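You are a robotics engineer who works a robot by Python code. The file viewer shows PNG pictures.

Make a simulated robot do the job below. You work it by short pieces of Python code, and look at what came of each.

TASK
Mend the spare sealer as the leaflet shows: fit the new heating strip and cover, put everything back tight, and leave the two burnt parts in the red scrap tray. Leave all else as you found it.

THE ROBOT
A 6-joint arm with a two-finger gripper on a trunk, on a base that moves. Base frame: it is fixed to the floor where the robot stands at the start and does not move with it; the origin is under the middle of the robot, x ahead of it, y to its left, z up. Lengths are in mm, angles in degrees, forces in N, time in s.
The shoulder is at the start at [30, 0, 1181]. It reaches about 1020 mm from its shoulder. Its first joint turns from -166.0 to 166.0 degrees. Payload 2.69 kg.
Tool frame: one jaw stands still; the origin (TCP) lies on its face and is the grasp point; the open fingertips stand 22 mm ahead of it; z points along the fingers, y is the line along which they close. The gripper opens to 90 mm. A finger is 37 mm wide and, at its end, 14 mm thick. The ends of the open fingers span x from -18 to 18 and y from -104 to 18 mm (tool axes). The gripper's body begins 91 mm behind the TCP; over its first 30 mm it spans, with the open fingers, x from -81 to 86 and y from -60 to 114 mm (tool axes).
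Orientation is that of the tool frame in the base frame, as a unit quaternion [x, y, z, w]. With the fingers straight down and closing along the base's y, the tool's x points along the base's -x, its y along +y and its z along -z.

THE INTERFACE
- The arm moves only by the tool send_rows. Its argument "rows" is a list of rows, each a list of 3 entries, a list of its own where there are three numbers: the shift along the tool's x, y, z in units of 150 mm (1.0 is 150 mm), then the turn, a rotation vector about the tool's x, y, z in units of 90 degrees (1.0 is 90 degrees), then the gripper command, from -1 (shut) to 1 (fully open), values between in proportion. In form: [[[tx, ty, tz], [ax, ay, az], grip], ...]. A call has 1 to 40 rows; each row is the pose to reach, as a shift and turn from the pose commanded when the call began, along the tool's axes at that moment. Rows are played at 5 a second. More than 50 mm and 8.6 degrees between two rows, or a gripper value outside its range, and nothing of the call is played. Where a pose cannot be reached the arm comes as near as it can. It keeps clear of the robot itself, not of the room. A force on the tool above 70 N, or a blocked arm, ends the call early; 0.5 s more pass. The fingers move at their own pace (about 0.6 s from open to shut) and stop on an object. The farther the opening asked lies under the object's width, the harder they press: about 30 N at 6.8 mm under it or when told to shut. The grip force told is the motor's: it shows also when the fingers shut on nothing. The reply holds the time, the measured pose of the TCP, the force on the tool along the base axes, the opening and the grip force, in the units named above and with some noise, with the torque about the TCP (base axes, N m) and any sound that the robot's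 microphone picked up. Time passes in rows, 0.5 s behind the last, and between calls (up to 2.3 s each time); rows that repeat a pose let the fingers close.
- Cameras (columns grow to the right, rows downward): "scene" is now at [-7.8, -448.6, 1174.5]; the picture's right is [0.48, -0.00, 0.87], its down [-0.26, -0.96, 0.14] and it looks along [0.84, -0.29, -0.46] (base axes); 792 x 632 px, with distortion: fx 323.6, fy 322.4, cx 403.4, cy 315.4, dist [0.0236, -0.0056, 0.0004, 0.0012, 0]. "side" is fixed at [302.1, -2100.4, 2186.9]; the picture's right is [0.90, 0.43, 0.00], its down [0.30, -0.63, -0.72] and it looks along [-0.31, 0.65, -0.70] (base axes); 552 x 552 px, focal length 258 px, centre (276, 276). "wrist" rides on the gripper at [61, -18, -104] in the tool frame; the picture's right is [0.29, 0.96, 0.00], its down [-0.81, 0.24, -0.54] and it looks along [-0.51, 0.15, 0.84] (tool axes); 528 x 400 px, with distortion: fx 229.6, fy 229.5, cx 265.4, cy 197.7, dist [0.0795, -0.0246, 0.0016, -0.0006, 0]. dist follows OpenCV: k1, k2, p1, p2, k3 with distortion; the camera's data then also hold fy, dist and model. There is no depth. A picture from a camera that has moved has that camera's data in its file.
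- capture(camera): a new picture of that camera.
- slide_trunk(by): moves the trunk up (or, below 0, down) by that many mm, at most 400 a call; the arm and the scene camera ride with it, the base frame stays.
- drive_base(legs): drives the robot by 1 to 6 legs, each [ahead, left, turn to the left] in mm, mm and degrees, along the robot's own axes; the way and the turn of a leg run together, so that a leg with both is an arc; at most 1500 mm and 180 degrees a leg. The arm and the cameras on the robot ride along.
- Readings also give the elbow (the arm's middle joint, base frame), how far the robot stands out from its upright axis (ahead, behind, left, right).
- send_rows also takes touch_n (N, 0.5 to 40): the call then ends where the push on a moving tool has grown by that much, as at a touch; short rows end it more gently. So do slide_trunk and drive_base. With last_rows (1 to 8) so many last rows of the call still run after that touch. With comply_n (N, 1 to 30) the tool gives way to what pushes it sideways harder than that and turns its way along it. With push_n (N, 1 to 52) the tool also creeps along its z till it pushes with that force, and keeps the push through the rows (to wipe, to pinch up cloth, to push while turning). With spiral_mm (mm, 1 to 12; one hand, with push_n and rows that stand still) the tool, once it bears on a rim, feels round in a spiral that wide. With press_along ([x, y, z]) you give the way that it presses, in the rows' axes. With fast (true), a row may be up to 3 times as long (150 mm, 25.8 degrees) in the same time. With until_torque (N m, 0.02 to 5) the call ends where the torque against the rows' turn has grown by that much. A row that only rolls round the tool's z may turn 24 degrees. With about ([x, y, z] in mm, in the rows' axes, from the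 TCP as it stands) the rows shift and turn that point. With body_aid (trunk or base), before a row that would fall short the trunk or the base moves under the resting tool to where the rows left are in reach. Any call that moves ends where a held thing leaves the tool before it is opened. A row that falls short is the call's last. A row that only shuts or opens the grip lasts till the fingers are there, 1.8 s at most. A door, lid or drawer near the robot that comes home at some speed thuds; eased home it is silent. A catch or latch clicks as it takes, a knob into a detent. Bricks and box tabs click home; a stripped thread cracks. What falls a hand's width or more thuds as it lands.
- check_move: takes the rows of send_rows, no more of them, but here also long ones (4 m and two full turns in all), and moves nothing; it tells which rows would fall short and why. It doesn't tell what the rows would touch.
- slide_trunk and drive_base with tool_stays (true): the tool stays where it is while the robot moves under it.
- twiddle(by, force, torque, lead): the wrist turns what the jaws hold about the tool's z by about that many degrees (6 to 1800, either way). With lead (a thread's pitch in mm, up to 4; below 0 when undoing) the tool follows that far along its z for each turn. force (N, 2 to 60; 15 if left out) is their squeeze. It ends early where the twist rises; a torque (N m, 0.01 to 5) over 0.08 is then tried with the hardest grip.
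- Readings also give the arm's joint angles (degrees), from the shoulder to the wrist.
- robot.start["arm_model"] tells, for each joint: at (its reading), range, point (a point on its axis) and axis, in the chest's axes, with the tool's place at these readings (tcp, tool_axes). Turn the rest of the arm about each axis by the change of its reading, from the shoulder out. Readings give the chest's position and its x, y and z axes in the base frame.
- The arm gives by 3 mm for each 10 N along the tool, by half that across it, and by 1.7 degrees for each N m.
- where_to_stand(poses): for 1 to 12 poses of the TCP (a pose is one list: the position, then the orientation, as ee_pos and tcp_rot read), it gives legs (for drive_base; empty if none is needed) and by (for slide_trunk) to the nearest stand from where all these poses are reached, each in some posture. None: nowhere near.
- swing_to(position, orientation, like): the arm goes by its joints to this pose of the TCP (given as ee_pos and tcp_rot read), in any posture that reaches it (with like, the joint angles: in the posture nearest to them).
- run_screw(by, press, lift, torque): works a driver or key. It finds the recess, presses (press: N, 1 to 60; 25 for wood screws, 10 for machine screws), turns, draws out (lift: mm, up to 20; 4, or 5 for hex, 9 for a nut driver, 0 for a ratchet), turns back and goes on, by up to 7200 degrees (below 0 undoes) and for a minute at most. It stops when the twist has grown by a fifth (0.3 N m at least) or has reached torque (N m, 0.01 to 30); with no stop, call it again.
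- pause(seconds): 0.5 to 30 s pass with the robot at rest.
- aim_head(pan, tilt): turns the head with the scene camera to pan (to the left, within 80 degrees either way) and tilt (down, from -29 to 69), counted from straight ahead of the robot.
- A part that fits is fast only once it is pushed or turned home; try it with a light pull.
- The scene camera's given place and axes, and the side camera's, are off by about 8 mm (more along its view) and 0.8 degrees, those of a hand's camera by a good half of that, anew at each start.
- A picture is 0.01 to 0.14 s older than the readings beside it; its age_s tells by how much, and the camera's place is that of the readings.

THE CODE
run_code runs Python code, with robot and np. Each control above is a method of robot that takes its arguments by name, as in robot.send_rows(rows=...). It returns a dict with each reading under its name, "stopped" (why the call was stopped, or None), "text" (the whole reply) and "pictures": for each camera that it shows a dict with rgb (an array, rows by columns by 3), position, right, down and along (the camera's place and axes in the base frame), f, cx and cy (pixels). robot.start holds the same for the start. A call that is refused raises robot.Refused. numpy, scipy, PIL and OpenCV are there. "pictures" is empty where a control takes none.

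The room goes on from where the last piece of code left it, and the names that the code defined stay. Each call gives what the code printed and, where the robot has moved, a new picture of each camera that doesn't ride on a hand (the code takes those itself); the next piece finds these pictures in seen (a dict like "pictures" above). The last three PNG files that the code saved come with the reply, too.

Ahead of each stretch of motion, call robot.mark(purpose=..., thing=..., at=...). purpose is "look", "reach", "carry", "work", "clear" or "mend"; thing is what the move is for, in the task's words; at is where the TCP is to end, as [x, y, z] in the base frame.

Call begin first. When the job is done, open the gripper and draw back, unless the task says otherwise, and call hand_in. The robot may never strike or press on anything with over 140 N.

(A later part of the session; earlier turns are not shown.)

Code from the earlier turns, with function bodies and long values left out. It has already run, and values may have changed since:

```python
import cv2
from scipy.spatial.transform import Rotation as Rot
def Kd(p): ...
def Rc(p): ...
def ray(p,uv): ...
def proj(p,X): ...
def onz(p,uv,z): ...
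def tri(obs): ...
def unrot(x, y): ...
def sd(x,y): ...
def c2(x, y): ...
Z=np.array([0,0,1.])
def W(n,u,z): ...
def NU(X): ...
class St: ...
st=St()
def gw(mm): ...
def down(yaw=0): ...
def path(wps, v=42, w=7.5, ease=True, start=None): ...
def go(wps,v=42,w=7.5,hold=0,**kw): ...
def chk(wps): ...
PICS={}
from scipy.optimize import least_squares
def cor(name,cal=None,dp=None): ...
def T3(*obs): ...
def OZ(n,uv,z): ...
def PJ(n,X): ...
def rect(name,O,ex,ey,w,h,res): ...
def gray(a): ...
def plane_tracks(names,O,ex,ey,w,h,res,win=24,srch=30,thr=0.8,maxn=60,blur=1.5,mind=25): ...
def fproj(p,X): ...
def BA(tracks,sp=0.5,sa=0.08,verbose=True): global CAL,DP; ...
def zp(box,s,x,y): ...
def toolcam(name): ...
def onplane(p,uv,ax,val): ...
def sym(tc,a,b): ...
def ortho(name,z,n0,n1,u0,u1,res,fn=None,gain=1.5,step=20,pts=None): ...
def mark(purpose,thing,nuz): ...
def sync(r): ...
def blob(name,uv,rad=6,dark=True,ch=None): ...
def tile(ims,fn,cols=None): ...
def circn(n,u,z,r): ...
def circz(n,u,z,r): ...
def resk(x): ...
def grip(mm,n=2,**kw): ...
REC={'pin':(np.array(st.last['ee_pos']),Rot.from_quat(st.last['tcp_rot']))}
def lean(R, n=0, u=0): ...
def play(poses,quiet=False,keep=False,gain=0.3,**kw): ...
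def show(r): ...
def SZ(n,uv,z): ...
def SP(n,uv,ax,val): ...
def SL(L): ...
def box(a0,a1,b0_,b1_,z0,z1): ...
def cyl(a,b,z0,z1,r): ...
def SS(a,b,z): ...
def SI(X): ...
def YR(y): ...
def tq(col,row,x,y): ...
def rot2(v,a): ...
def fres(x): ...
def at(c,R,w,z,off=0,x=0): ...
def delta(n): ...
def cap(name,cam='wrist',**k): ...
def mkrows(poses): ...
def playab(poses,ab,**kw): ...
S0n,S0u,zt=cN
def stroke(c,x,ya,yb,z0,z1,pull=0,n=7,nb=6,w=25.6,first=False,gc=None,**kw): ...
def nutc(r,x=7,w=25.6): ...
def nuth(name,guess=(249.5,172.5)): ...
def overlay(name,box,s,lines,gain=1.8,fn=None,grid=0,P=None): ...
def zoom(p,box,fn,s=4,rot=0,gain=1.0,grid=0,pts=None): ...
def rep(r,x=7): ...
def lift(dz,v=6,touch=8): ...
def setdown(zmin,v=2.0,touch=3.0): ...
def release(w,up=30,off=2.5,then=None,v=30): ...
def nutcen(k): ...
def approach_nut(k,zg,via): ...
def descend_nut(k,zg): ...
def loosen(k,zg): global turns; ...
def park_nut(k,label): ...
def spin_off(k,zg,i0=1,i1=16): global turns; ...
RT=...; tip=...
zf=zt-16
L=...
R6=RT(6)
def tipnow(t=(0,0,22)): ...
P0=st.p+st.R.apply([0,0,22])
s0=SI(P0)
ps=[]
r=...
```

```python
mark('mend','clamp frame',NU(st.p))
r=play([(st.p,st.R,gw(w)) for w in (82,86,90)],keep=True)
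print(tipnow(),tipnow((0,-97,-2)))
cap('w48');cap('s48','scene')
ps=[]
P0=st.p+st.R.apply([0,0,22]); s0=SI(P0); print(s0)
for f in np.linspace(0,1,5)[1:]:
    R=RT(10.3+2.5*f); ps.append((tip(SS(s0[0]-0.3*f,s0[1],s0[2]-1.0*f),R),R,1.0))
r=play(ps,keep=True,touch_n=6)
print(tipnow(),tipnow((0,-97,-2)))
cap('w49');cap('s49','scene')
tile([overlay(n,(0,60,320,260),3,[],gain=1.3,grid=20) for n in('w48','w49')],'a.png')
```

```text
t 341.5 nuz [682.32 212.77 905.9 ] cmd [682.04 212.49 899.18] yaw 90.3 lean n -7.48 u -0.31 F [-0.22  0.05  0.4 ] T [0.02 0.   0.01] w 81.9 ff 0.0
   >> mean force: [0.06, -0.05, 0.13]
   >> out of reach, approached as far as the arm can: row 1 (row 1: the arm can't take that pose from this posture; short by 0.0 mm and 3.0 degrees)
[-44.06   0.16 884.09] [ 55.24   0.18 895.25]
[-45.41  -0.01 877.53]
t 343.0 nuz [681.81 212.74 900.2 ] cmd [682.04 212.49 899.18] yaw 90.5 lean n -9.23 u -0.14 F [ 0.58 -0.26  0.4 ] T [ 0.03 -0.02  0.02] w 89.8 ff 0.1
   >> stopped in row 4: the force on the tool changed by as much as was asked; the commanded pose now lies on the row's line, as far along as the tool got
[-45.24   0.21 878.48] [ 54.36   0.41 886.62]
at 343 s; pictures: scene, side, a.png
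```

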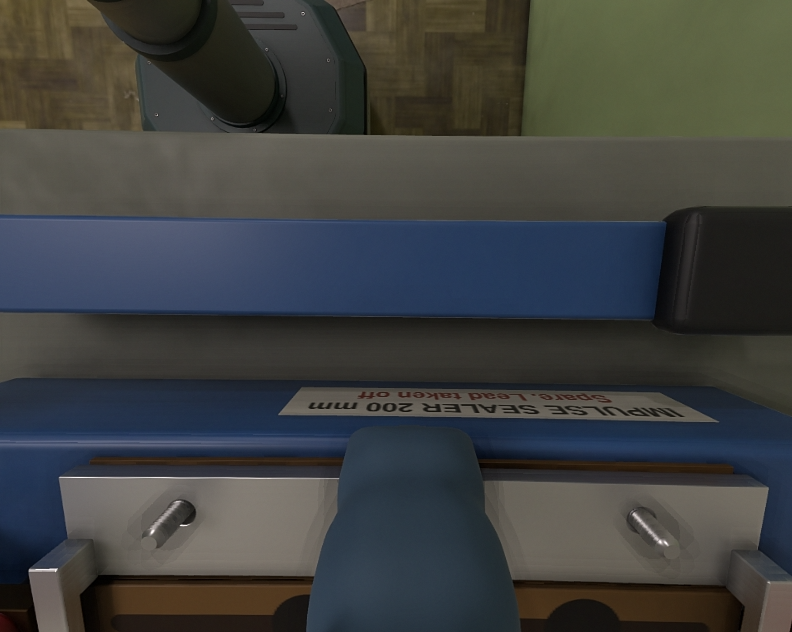

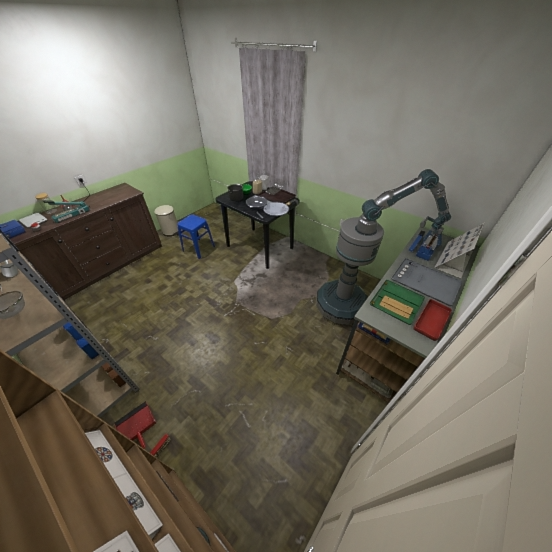

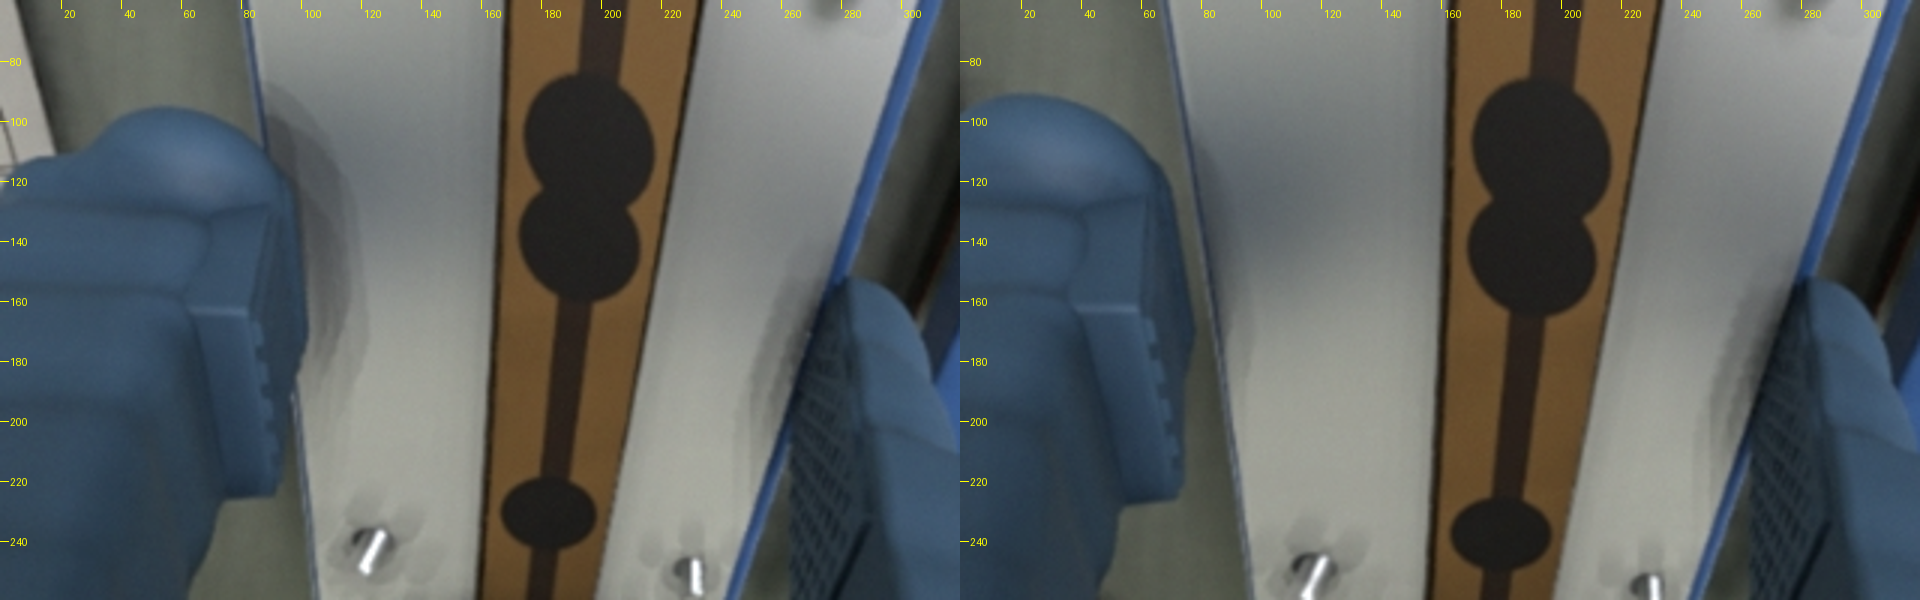

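```python
sync(st.last)
print(st.last['text'])
tile([zoom(PICS['s49'],(10,440,210,600),None,s=5,gain=1.6,grid=10),zoom(PICS['s49'],(592,440,792,600),None,s=5,gain=1.6,grid=10)],'a.png')
zoom(PICS['w49'],(220,120,330,230),'b.png',s=8,gain=1.6,grid=10)
```

```text
clock: 343.0
ee_pos: [713.3, 36.5, 900.2]
tcp_rot: [-0.614, 0.785, 0.063, -0.05]
force: [0.5, -0.4, 0.4]
wrist_torque: [0.02, -0.03, 0.02]
grip_width: 89.8
finger_force: 0.1
joint angles: [-38.7, 47.9, 0.0, 97.5, 8.6, 41.9, -58.1]
elbow: [523.3, -77.1, 1424.1]
joints allow a turn about the tool's z of: [230.0, -110.0]
trunk travel left (down, up): [-250.0, 290.0]
robot x, y, heading: [202.7, -206.2, -14.1]
stands out: [549.0, 270.0, 420.0, 270.0]
chest position: [201.2, -205.0, 1181.6]
chest axes: [[0.9703, -0.2421, -0.0028], [0.2421, 0.9703, -0.002], [0.0032, 0.0013, 1.0]]
head pan, tilt: [0.0, 18.0]
stopped in row 4: the force on the tool changed by as much as was asked; the commanded pose now lies on the row's line, as far along as the tool got
at 343 s; pictures: a.png, b.png
```

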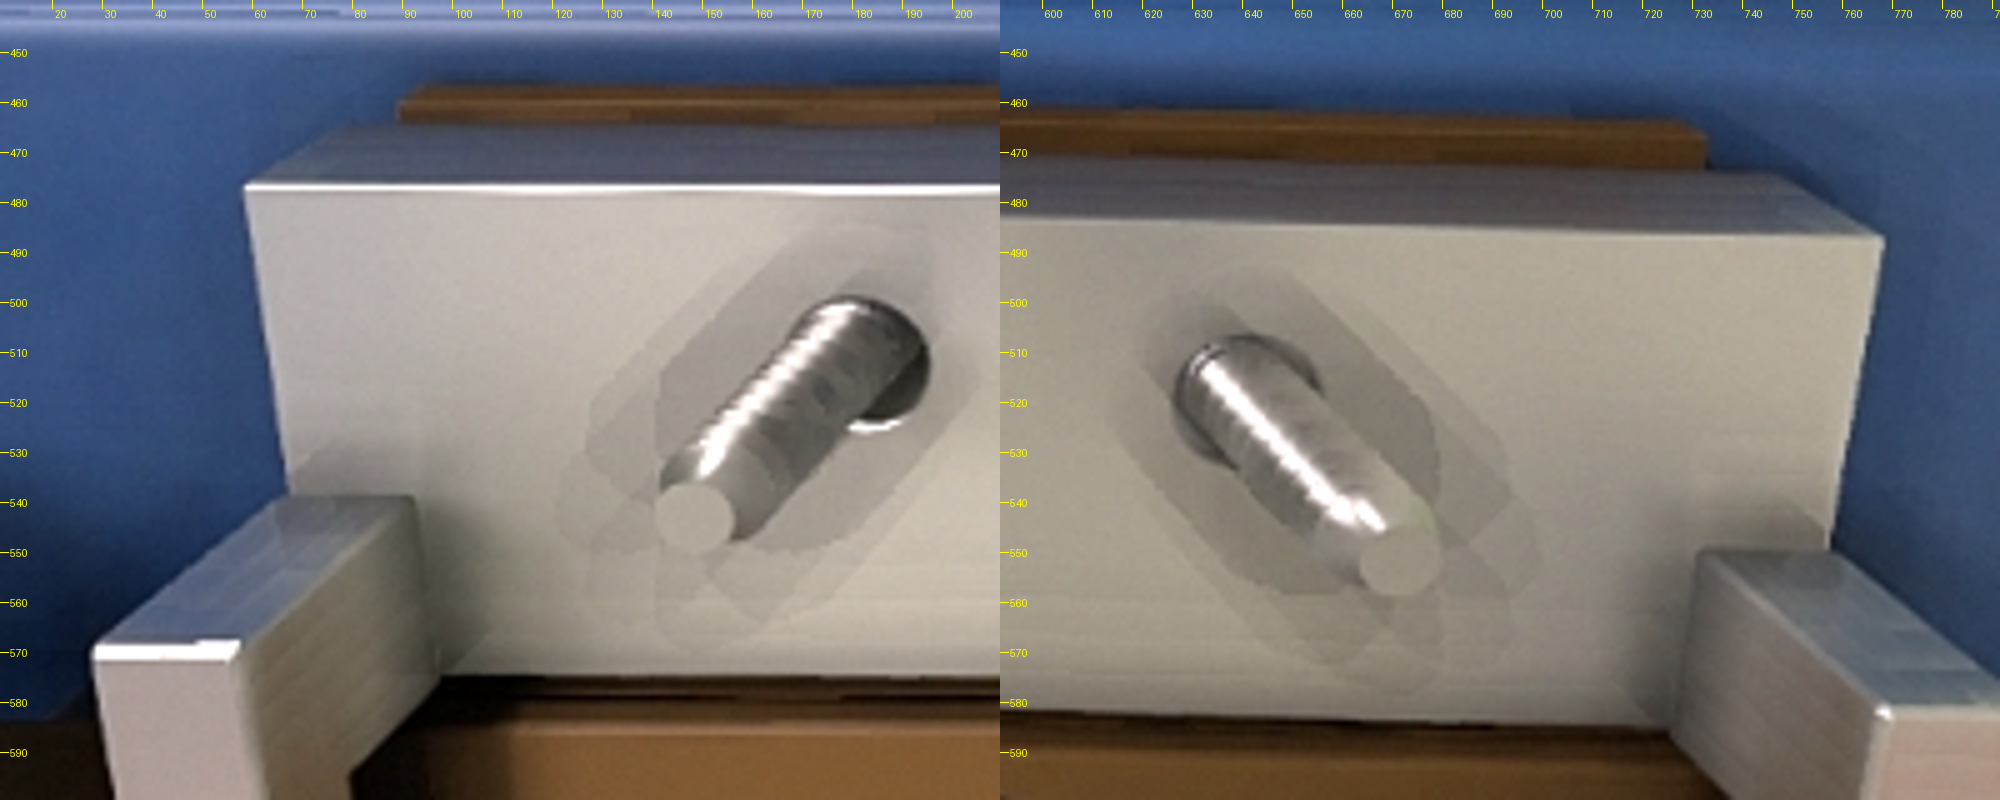

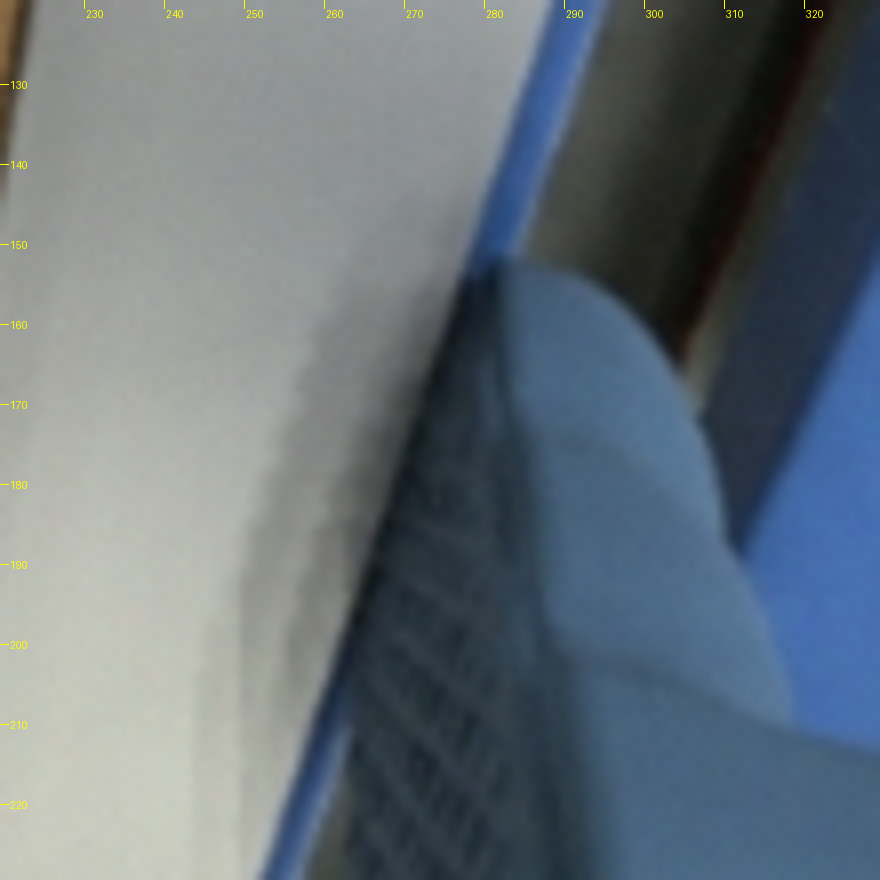

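```python
def pnp(name,P3,uv,st_=3,sr=0.3,quiet=False):
    # correction of the camera pose from known points (base frame); returns shift, rotation, and corrected TCP pose
    p=cor(name); R0=np.array([p['right'],p['down'],p['along']]).T; P3=np.array(P3,float); uv=np.array(uv,float)
    def mk(x):
        q=dict(p); q['position']=p['position']+x[:3]; R=Rot.from_rotvec(np.radians(x[3:])).as_matrix()@R0; q['right'],q['down'],q['along']=R.T; return q
    o=least_squares(lambda x:np.r_[((fproj(mk(x),P3)-uv)/0.5).ravel(),x[:3]/st_,x[3:]/sr],np.zeros(6),loss='soft_l1')
    x=o.x; dR=Rot.from_rotvec(np.radians(x[3:])); ee=p['position']+x[:3]+dR.apply(PICS[name]['ee']-p['position']); Rq=dR*Rot.from_quat(PICS[name]['q'])
    if not quiet: print('pnp',name,'shift',NU(x[:3]),'rot',NU(x[3:]),'res',np.round(np.linalg.norm(fproj(mk(x),P3)-uv,axis=1),1))
    return ee,Rq,mk(x)
bl=(10,440);br=(592,440)
fr_pts=[((-45,-98,zf),zp(bl,5,244,185)),((-45,98,zf),zp(br,5,885,238)),((-45,-98,zf-6),zp(bl,5,345,124)),((-45,98,zf-6),zp(br,5,780,176)),
((-25.5,-98,zf+10),zp(bl,5,92,646)),((-25.5,-98,zf),zp(bl,5,289,495)),((-25.5,-91,zf),zp(bl,5,415,497)),((-25.5,98,zf),zp(br,5,830,548)),((-25.5,91,zf),zp(br,5,700,548)),((-25.5,91,zf+10),zp(br,5,882,708)),((-14,-91,zf),zp(bl,5,441,675))]
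ee,Rq,Q=pnp('s49',[SS(*q[0]) for q in fr_pts],[q[1] for q in fr_pts])
for t in [(0,0,22),(0,-97,-2)]: print(SI(ee+Rq.apply(t)))
def QP(Q,uv,ax,val):
    o,v=ray(Q,uv); a=SI(o); d=SI(o+v)-a; return a+d*(val-a[ax])/d[ax]
print('cover edge',QP(Q,zp(bl,5,398,102),2,zf-6),QP(Q,zp(br,5,707,135),2,zf-6))
print('stud tips',QP(Q,zp(bl,5,695,519),1,-65),QP(Q,zp(br,5,398,560),1,65))
print('frame bottom', QP(Q,zp(bl,5,345,124),0,-45),QP(Q,zp(br,5,780,176),0,-45))
tc=toolcam('w49')
print([SZ('w49',uv,zf) for uv in [(69,60),(94.5,258),(287.5,120),(251.5,229)]])
```

```text
pnp s49 shift [-0.41 -1.3  -0.14] rot [ 0.1  -0.25 -0.03] res [0.3 0.3 1.4 2.4 2.5 0.5 0.1 0.9 0.2 3.4 0.7]
[-45.27  -0.96 878.6 ]
[ 54.29  -0.84 887.17]
cover edge [-46.14 -95.07 877.1 ] [-46.98  94.01 877.1 ]
stud tips [-35.34 -65.   894.72] [-33.96  65.   893.27]
frame bottom [-45.   -97.88 877.54] [-45.    97.68 877.88]
[array([ 45.7 , -35.16, 883.1 ]), array([ 47.03,  75.05, 883.1 ]), array([-43.86, -35.15, 883.1 ]), array([-44.01,  39.2 , 883.1 ])]
at 343 s; pictures: none, as the robot has not moved
```

```python
P0=st.p+st.R.apply([0,0,22]); s0=SI(P0); print(s0)
ps=[]
for f in np.linspace(0,1,4)[1:]:
    R=RT(9.3+3.1*f); ps.append((tip(SS(s0[0]-0.3*f,s0[1],s0[2]),R),R,1.0))
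r=play(ps,keep=True,touch_n=5)
print(tipnow(),tipnow((0,-97,-2)))
cap('w50');cap('s50','scene')
r=grip(85,2)
print(tipnow(),tipnow((0,-97,-2)))
cap('w51');cap('s51','scene')
tile([overlay(n,(0,60,320,260),3,[],gain=1.3,grid=20) for n in('w50','w51')],'a.png')
```

```text
[-45.24   0.21 878.48]
t 344.4 nuz [683.7  214.26 900.4 ] cmd [682.71 212.72 899.97] yaw 90.3 lean n -11.83 u -0.30 F [-0.22  0.05 -1.2 ] T [ 0.01 -0.02 -0.03] w 89.8 ff 0.0
   >> stopped in row 3: the force on the tool changed by as much as was asked; the commanded pose now lies on the row's line, as far along as the tool got
[-44.33   1.66 878.87] [ 55.53   1.7  882.47]
t 345.2 nuz [683.44 212.03 899.1 ] cmd [682.71 212.72 899.97] yaw 90.3 lean n -11.35 u -0.24 F [-0.27  0.24  2.  ] T [ 0.03 -0.04 -0.02] w 87.9 ff 12.0
   >> mean force: [-0.27, 0.54, 1.29]
[-44.41  -0.55 877.53] [ 55.41  -0.52 881.97]
at 345 s; pictures: scene, side, a.png
```

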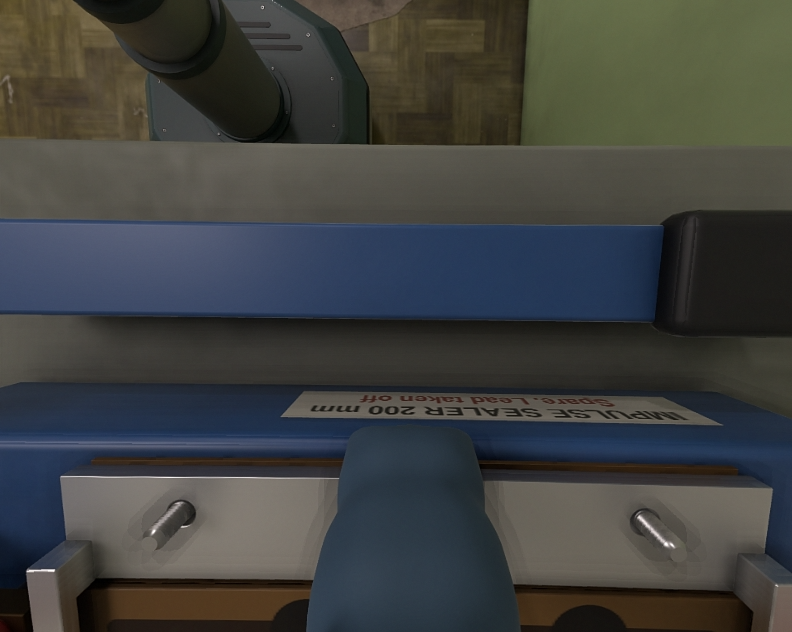

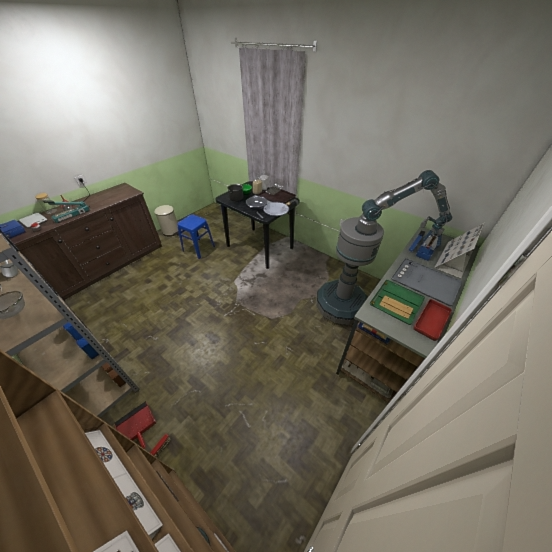

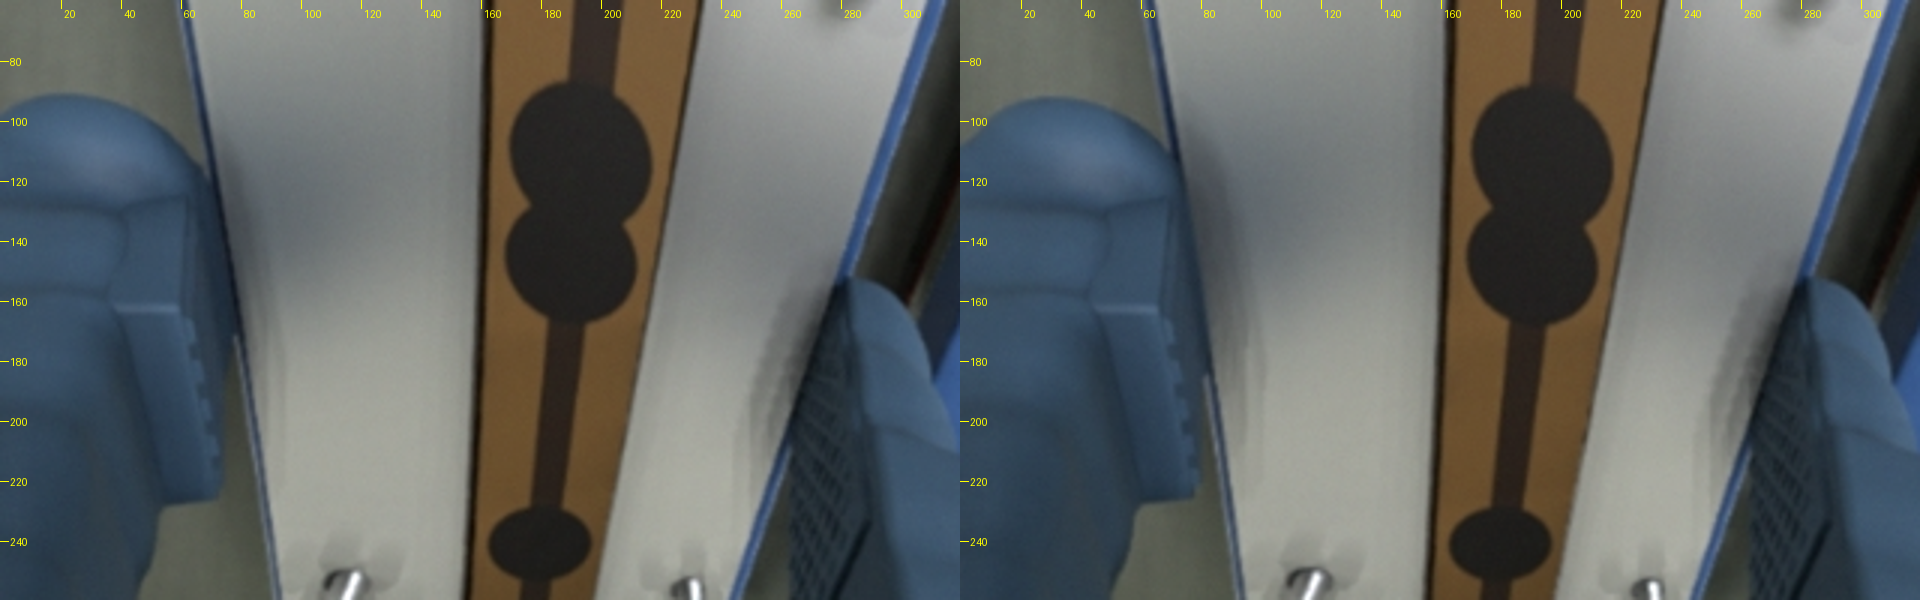

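```python
REC['frame']=(np.array(st.last['ee_pos']),Rot.from_quat(st.last['tcp_rot']))
mark('carry','clamp frame',(706,-213,853))
GF=gw(83.5)
Rf=RT(11.6)
r=play([(st.p+Z*dz,Rf,GF) for dz in (0.5,1.5,3,5)],keep=True,touch_n=8)
cap('w52');cap('s52','scene')
tile([overlay(n,(0,60,320,320),3,[],gain=1.3,grid=20) for n in('w51','w52')],'a.png')
```

```text
t 346.4 nuz [682.51 213.65 903.9 ] cmd [682.71 212.72 904.97] yaw 90.4 lean n -10.93 u -0.28 F [ 0.43  0.32 -2.1 ] T [ 0.    0.1  -0.04] w 87.4 ff 17.3
at 346 s; pictures: scene, side, a.png
```

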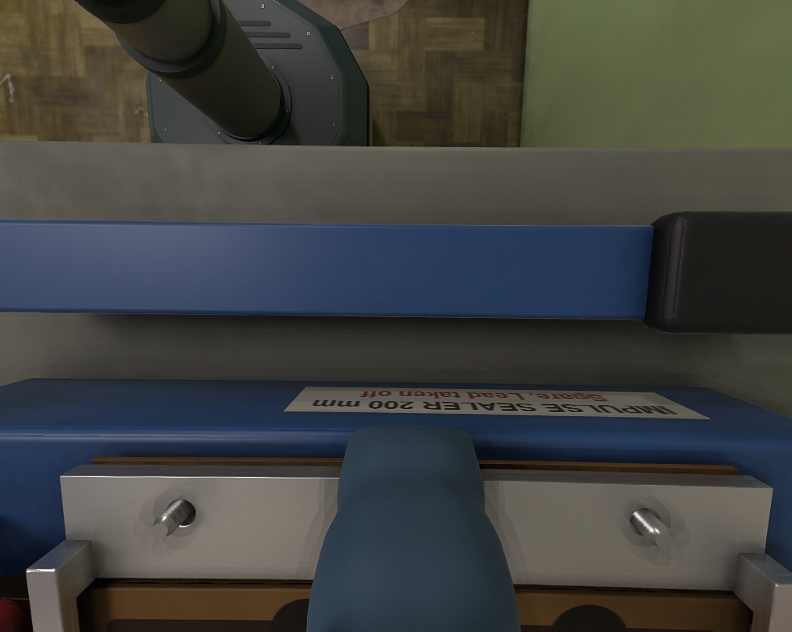

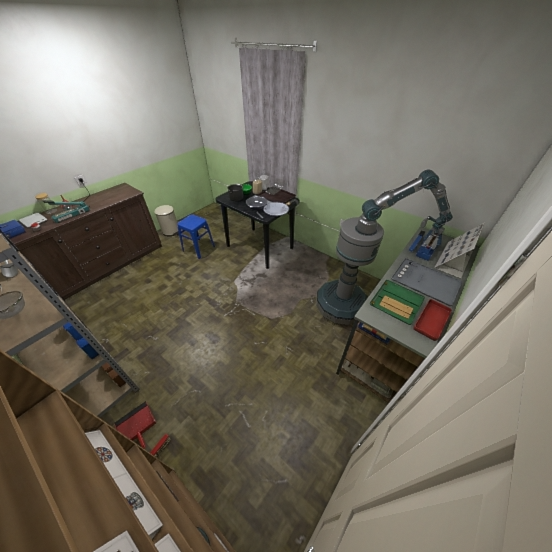

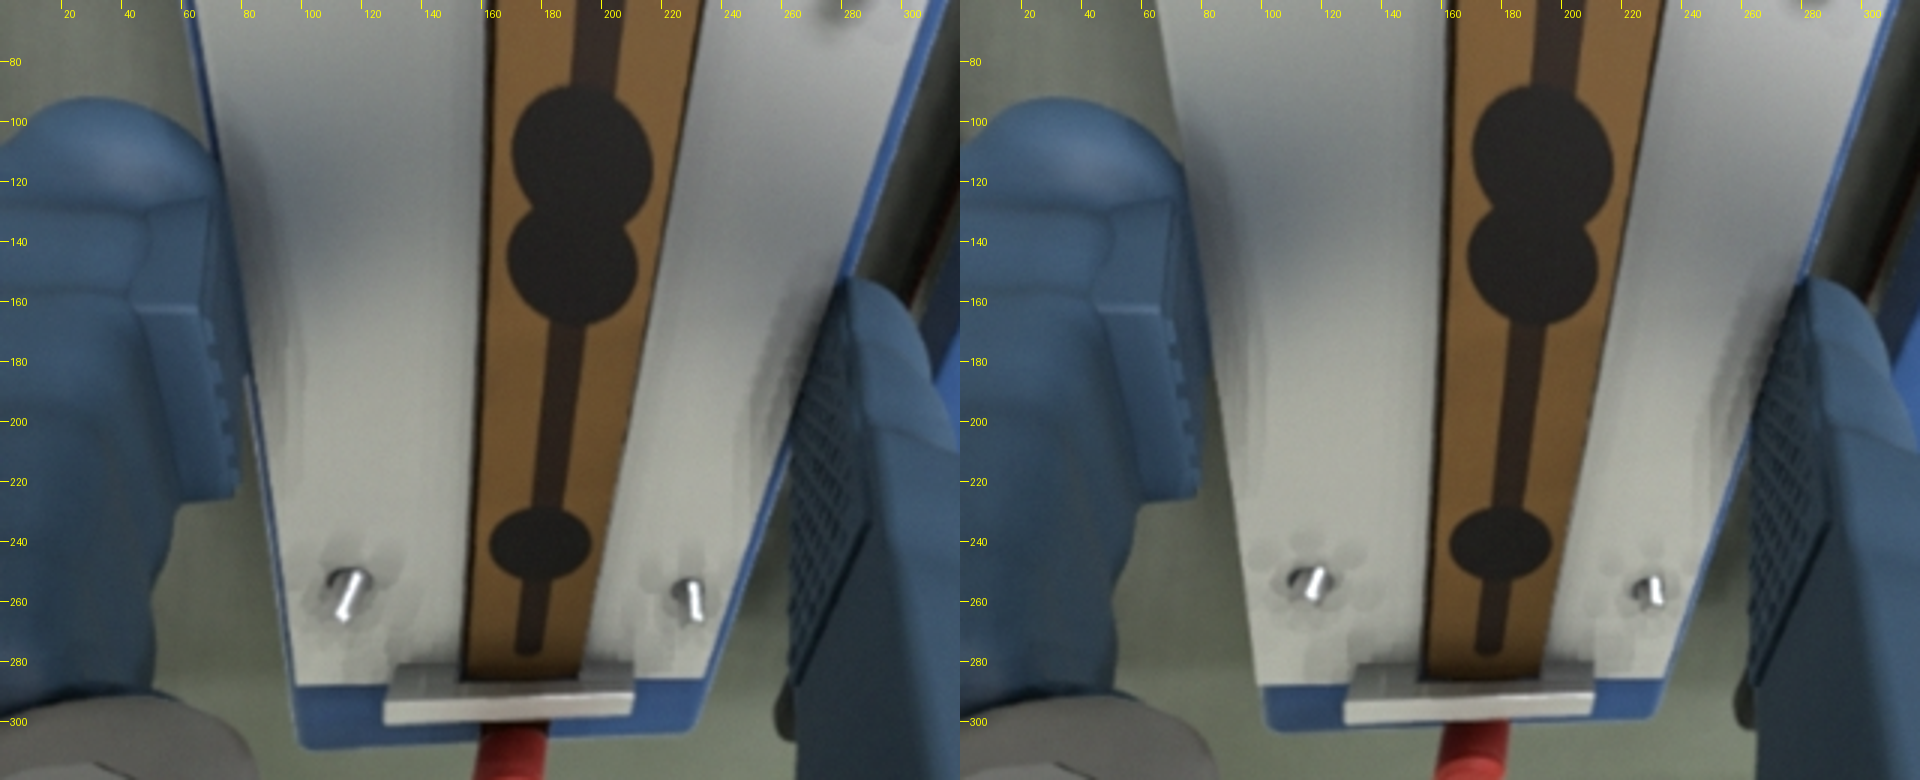

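```python
mark('mend','clamp frame',NU(st.p))
r=grip(86.6,2)
cap('w53');cap('s53','scene')
tile([overlay(n,(0,60,320,320),3,[],gain=1.3,grid=20) for n in('w52','w53')],'a.png')
```

```text
t 347.1 nuz [682.39 213.31 903.7 ] cmd [682.71 212.72 904.97] yaw 90.5 lean n -10.81 u 0.06 F [-1.    0.67 -2.2 ] T [-0.03  0.15  0.09] w 88.0 ff 6.4
   >> mean force: [-0.03, 0.39, -2.2]
at 347 s; pictures: scene, side, a.png
```

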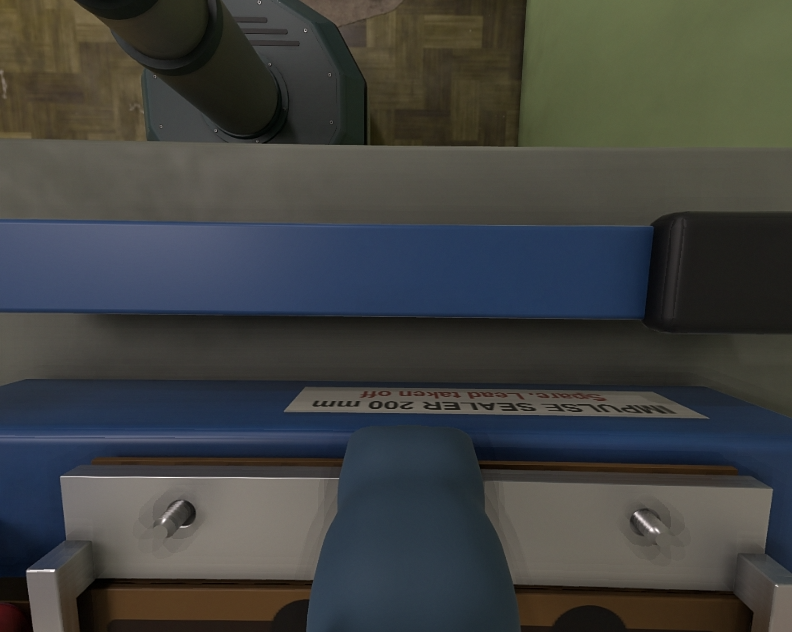

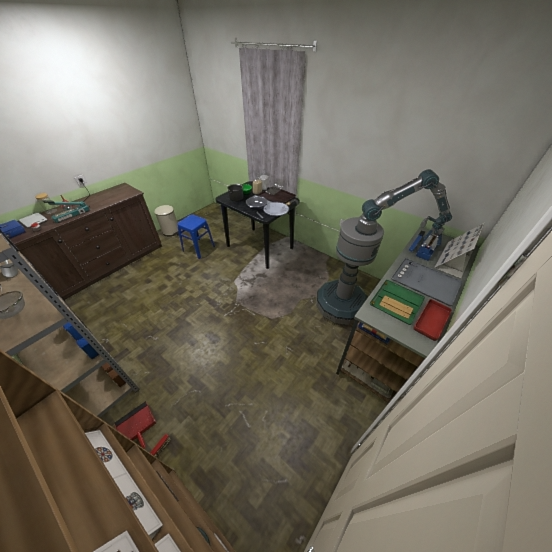

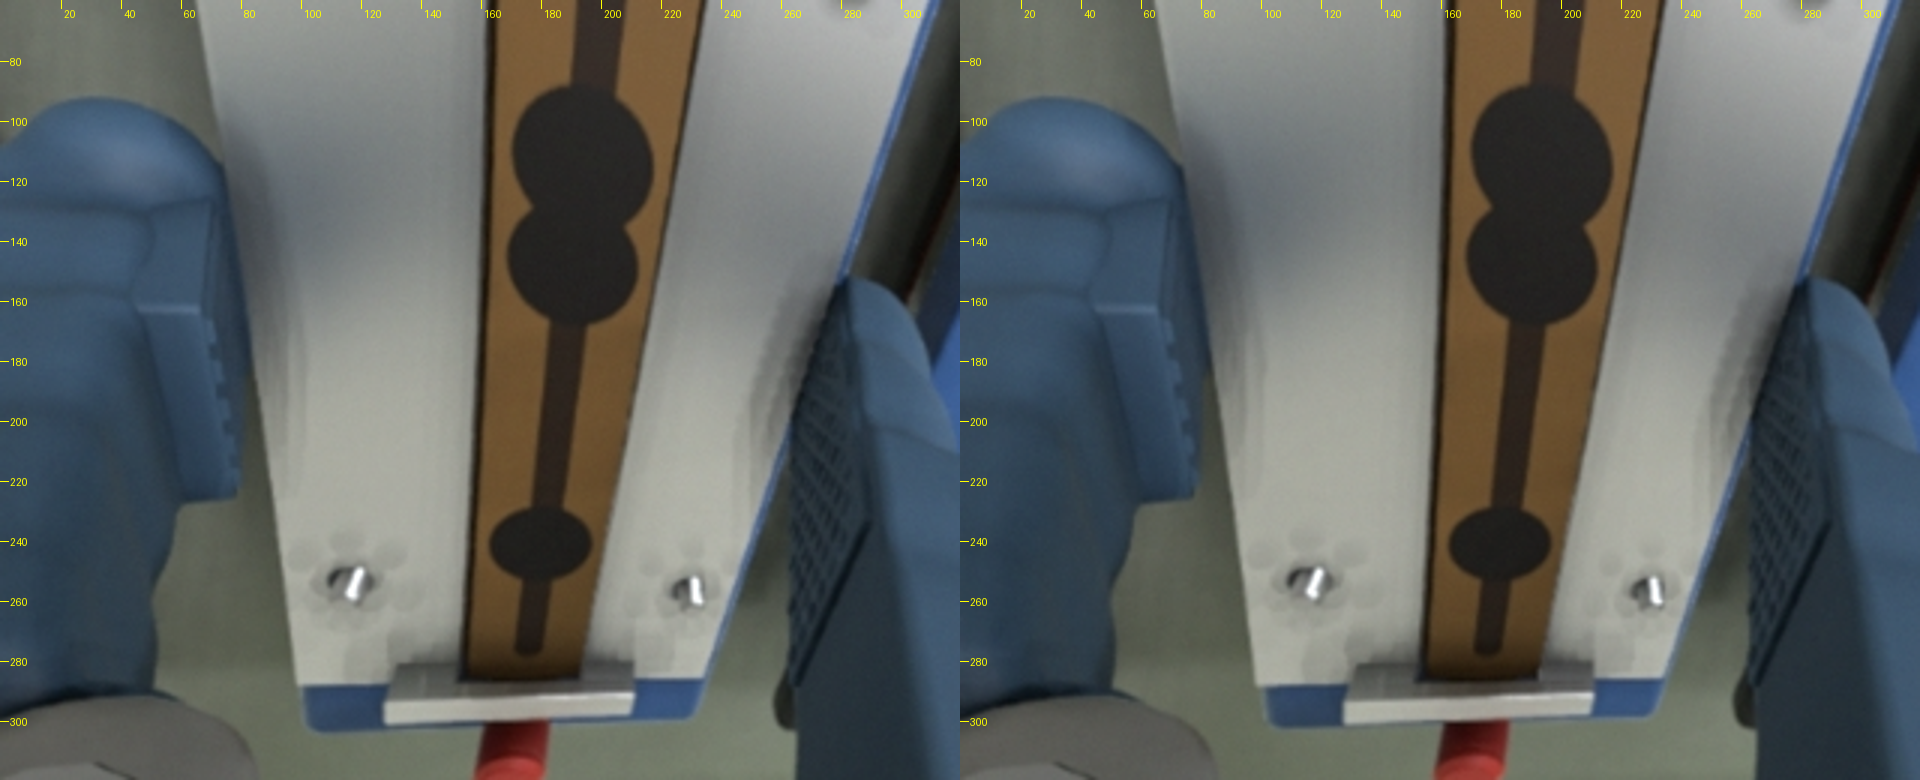

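```python
r=go([(st.p-Z*6,st.R)],v=2,touch_n=4,keep=True)
print(tipnow(),tipnow((0,-97,-2)))
R=RT(12.4); s0=SI(st.p+st.R.apply([0,0,22]))
ps=[(st.p,st.R,1.0),(tip(SS(-45.9,0,879.5),RT(12)),RT(12),1.0),(tip(SS(-45.6,0,880.2),R),R,1.0)]
r=play(ps,keep=True)
print(tipnow(),tipnow((0,-97,-2)))
cap('w54');cap('s54','scene')
def track(ref,name,pts,win=9,srch=22):
    A=gray(PICS[ref]['rgb']);B=gray(PICS[name]['rgb']); out=[]
    Ap=cv2.copyMakeBorder(A,60,60,60,60,cv2.BORDER_REPLICATE);Bp=cv2.copyMakeBorder(B,60,60,60,60,cv2.BORDER_REPLICATE)
    for x,y in pts:
        t=cv2.getRectSubPix(Ap,(2*win+1,2*win+1),(x+60,y+60)); xi,yi=int(round(x))+60,int(round(y))+60
        m=cv2.matchTemplate(Bp[yi-win-srch:yi+win+srch+1,xi-win-srch:xi+win+srch+1],t,cv2.TM_CCOEFF_NORMED)
        _,mx,_,(i,j)=cv2.minMaxLoc(m); i=min(max(i,1),m.shape[1]-2); j=min(max(j,1),m.shape[0]-2)
        dx=.5*(m[j,i-1]-m[j,i+1])/(m[j,i-1]-2*m[j,i]+m[j,i+1]);dy=.5*(m[j-1,i]-m[j+1,i])/(m[j-1,i]-2*m[j,i]+m[j+1,i])
        out.append((xi-60-srch+i+dx,yi-60-srch+j+dy,mx))
    return np.array(out)
sel=[0,1,5,6,7,8,10]
def framepose(name):
    t=track('s49',name,[fr_pts[i][1] for i in sel]); ok=t[:,2]>0.7
    ee,Rq,Q=pnp(name,[SS(*fr_pts[i][0]) for i,o in zip(sel,ok) if o],t[ok,:2])
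    print(name,[SI(ee+Rq.apply(t)) for t in [(0,0,22),(0,-97,-2)]]); return ee,Rq,Q
for n in('s46','s49','s50','s51','s52','s54'): framepose(n)
```

```text
t 348.6 nuz [682.44 212.7  900.6 ] cmd [682.71 212.72 900.6 ] yaw 90.5 lean n -10.81 u 0.06 F [-0.76  0.53  1.6 ] T [-0.11  0.12  0.03] w 88.0 ff 7.0
   >> stopped in row 4: the force on the tool changed by as much as was asked; the commanded pose now lies on the row's line, as far along as the tool got
[-45.21   0.24 878.99] [ 54.58   0.35 884.37]
t 349.6 nuz [682.83 212.8  902.4 ] cmd [682.65 212.51 901.69] yaw 90.3 lean n -11.53 u -0.10 F [ 0.56 -0.58  1.2 ] T [ 0.01  0.02 -0.01] w 89.8 ff 0.0
[-45.09   0.28 880.84] [ 54.75   0.27 884.97]
pnp s46 shift [-0.06 -1.38  0.07] rot [ 0.16 -0.08  0.02] res [0.  0.5 0.7 0.1 0.8 0.2 0.5]
s46 [array([-46.14,  -0.93, 879.8 ]), array([ 53.56,  -0.83, 886.56])]
pnp s49 shift [-0.18 -1.31  0.05] rot [ 0.1  -0.09 -0.04] res [0.1 0.4 0.7 0.1 0.8 0.2 0.7]
s49 [array([-45.28,  -0.99, 878.64]), array([ 54.3 ,  -0.89, 886.93])]
pnp s50 shift [-0.01 -1.47  0.1 ] rot [ 0.14 -0.09  0.  ] res [0.1 0.7 0.7 0.1 0.9 0.1 0.4]
s50 [array([-44.2 ,   0.42, 879.07]), array([ 55.66,   0.45, 882.83])]
pnp s51 shift [ 0.19 -1.05  0.3 ] rot [ 0.13 -0.06 -0.04] res [0.2 0.6 0.6 0.1 0.9 0.1 0.4]
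s51 [array([-44.13,  -1.43, 877.89]), array([ 55.69,  -1.48, 882.43])]
pnp s52 shift [ 0.18 -1.33 -3.78] rot [ 0.14  0.06 -0.08] res [0.2 0.5 0.7 0.2 1.  0.1 0.5]
s52 [array([-45.09,  -0.12, 878.48]), array([ 54.7 ,  -0.07, 883.54])]
pnp s54 shift [-0.07 -1.01  0.15] rot [ 0.14 -0.14 -0.01] res [0.2 0.7 0.7 0.2 0.7 0.1 0.6]
s54 [array([-44.95,  -0.52, 881.13]), array([ 54.88,  -0.55, 885.49])]
at 350 s; pictures: scene, side
```

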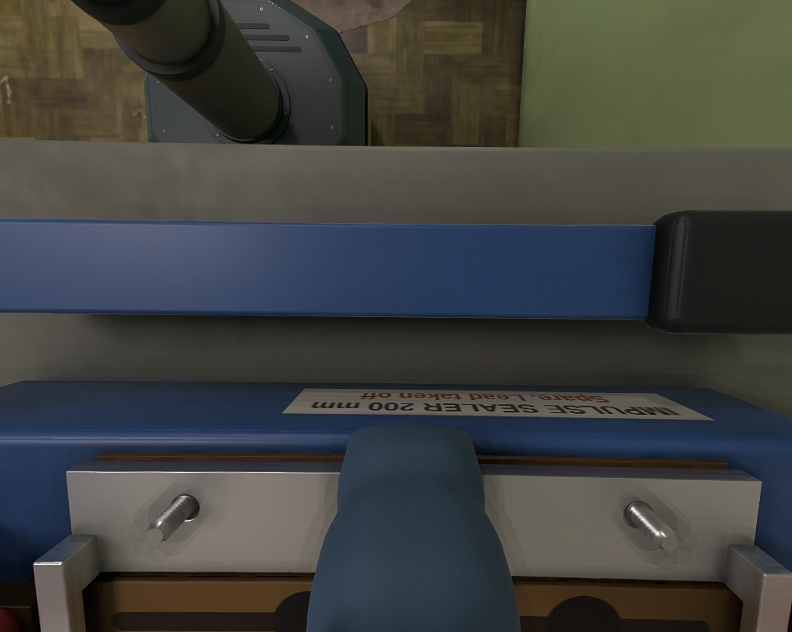

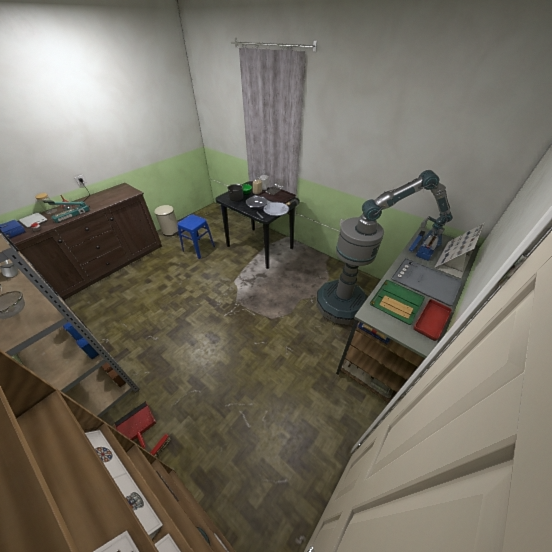

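```python
sn=[n for n,p in PICS.items() if p['rgb'].shape[0]==632 and 'ee' in p]
A=[];B=[]
for n in sn:
    p=PICS[n];R=Rot.from_quat(p['q']);M=R.inv().as_matrix()@Rc(p);A.append(np.c_[np.eye(3),M]);B.append(R.inv().apply(np.array(p['position'])-p['ee']))
HP=np.linalg.lstsq(np.vstack(A),np.concatenate(B),rcond=None)[0];print(HP,np.std(np.array(B)-np.array([a@HP for a in A]),0))
def ee_from_cam(n):
    p=PICS[n];R=Rot.from_quat(p['q']);M=R.inv().as_matrix()@Rc(p); return np.array(p['position'])-R.apply(HP[:3]+M@HP[3:])
def framepose(name):
    t=track('s49',name,[fr_pts[i][1] for i in sel]); ok=t[:,2]>0.7
    ee,Rq,Q=pnp(name,[SS(*fr_pts[i][0]) for i,o in zip(sel,ok) if o],t[ok,:2],quiet=True)
    ee=ee+ee_from_cam(name)-PICS[name]['ee']
    print(name,[SI(ee+Rq.apply(t)) for t in [(0,0,22),(0,-97,-2)]]); return ee,Rq,Q
for n in('s46','s49','s50','s51','s52','s54'): framepose(n)
R=RT(13.4)
r=play([(tip(SS(-45.7,0,879.5),R),R,1.0)]*2,keep=True)
cap('s55','scene');framepose('s55')
```

```text
[   3.17   93.9  -162.09    2.99  -21.19  100.9 ] [0.52 0.63 0.68]
s46 [array([-44.97,  -1.13, 879.29]), array([ 54.73,  -1.03, 886.05])]
s49 [array([-44.79,  -0.55, 879.04]), array([ 54.79,  -0.44, 887.33])]
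s50 [array([-44.68,  -0.46, 878.65]), array([ 55.17,  -0.43, 882.41])]
s51 [array([-44.73,  -0.63, 878.67]), array([ 55.09,  -0.67, 883.21])]
s52 [array([-44.24,  -0.36, 878.75]), array([ 55.56,  -0.31, 883.81])]
s54 [array([-44.38,  -0.69, 880.88]), array([ 55.45,  -0.73, 885.25])]
t 350.2 nuz [683.44 212.44 900.5 ] cmd [682.92 212.51 900.9 ] yaw 90.3 lean n -12.26 u -0.11 F [-0.41  0.41 -0.2 ] T [ 0.    0.   -0.01] w 89.8 ff 0.0
s55 [array([-44.08,  -0.6 , 879.53]), array([ 55.8 ,  -0.63, 882.59])]
at 350 s; pictures: scene, side
```

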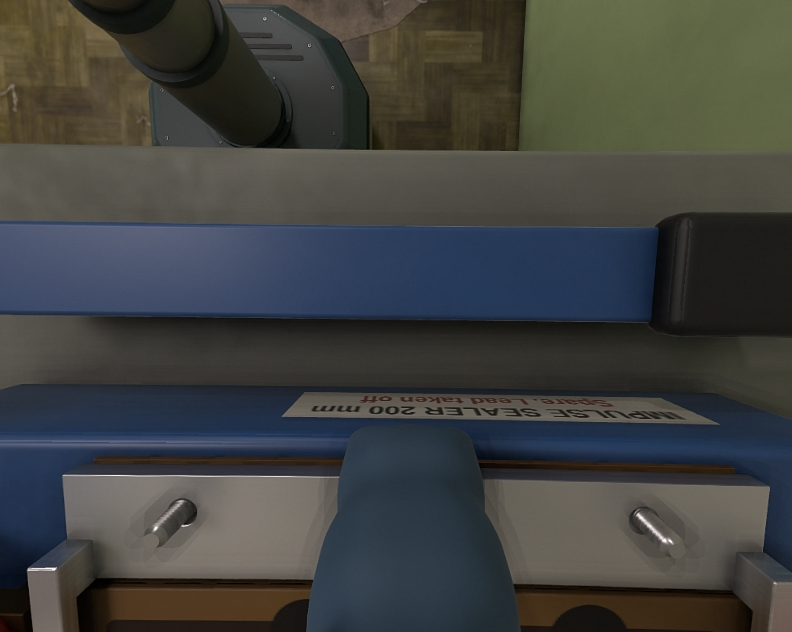

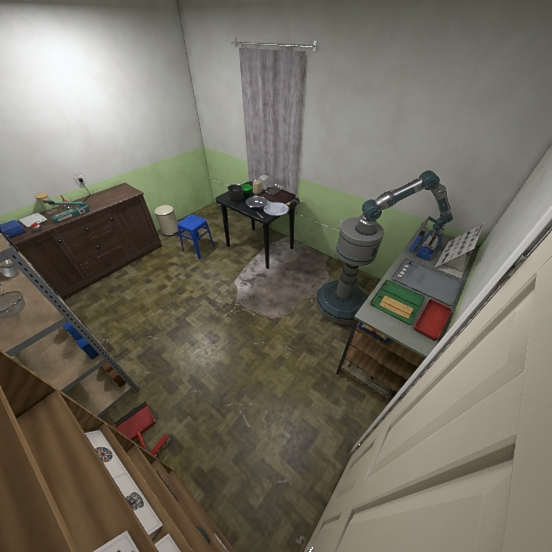

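```python
r=play([(st.p+Z*1.0,st.R,1.0),(st.p+Z*1.0,st.R,gw(83)),(st.p+Z*1.0,st.R,gw(83))],keep=True)
cap('s56','scene');framepose('s56')
if r['grip_width']>85 and r['force'][2]<5:
    mark('carry','clamp frame',(706,-213,853))
    p0=st.p.copy()
    r=play([(p0+Z*dz,st.R,gw(83)) for dz in (1,3,5)],keep=True,touch_n=8)
    cap('w57');cap('s57','scene');framepose('s57')
    tile([overlay(n,(0,60,320,320),3,[],gain=1.3,grid=20) for n in('w53','w57')],'a.png')
```

```text
t 351.1 nuz [684.02 212.59 901.7 ] cmd [682.92 212.51 901.9 ] yaw 90.2 lean n -12.18 u -0.17 F [0.41 0.41 0.8 ] T [ 0.14 -0.06 -0.02] w 87.2 ff 17.3
   >> mean force: [0.19, -0.38, 0.21]
s56 [array([-44.12,  -0.91, 880.39]), array([ 55.76,  -0.91, 883.48])]
t 352.2 nuz [683.   212.95 906.8 ] cmd [682.92 212.51 906.9 ] yaw 90.3 lean n -12.47 u -0.38 F [-0.26 -0.58 -1.8 ] T [-0.    0.09 -0.01] w 87.2 ff 17.6
s57 [array([-44.12,  -0.99, 880.39]), array([ 55.76,  -0.92, 883.36])]
at 352 s; pictures: scene, side, a.png
```

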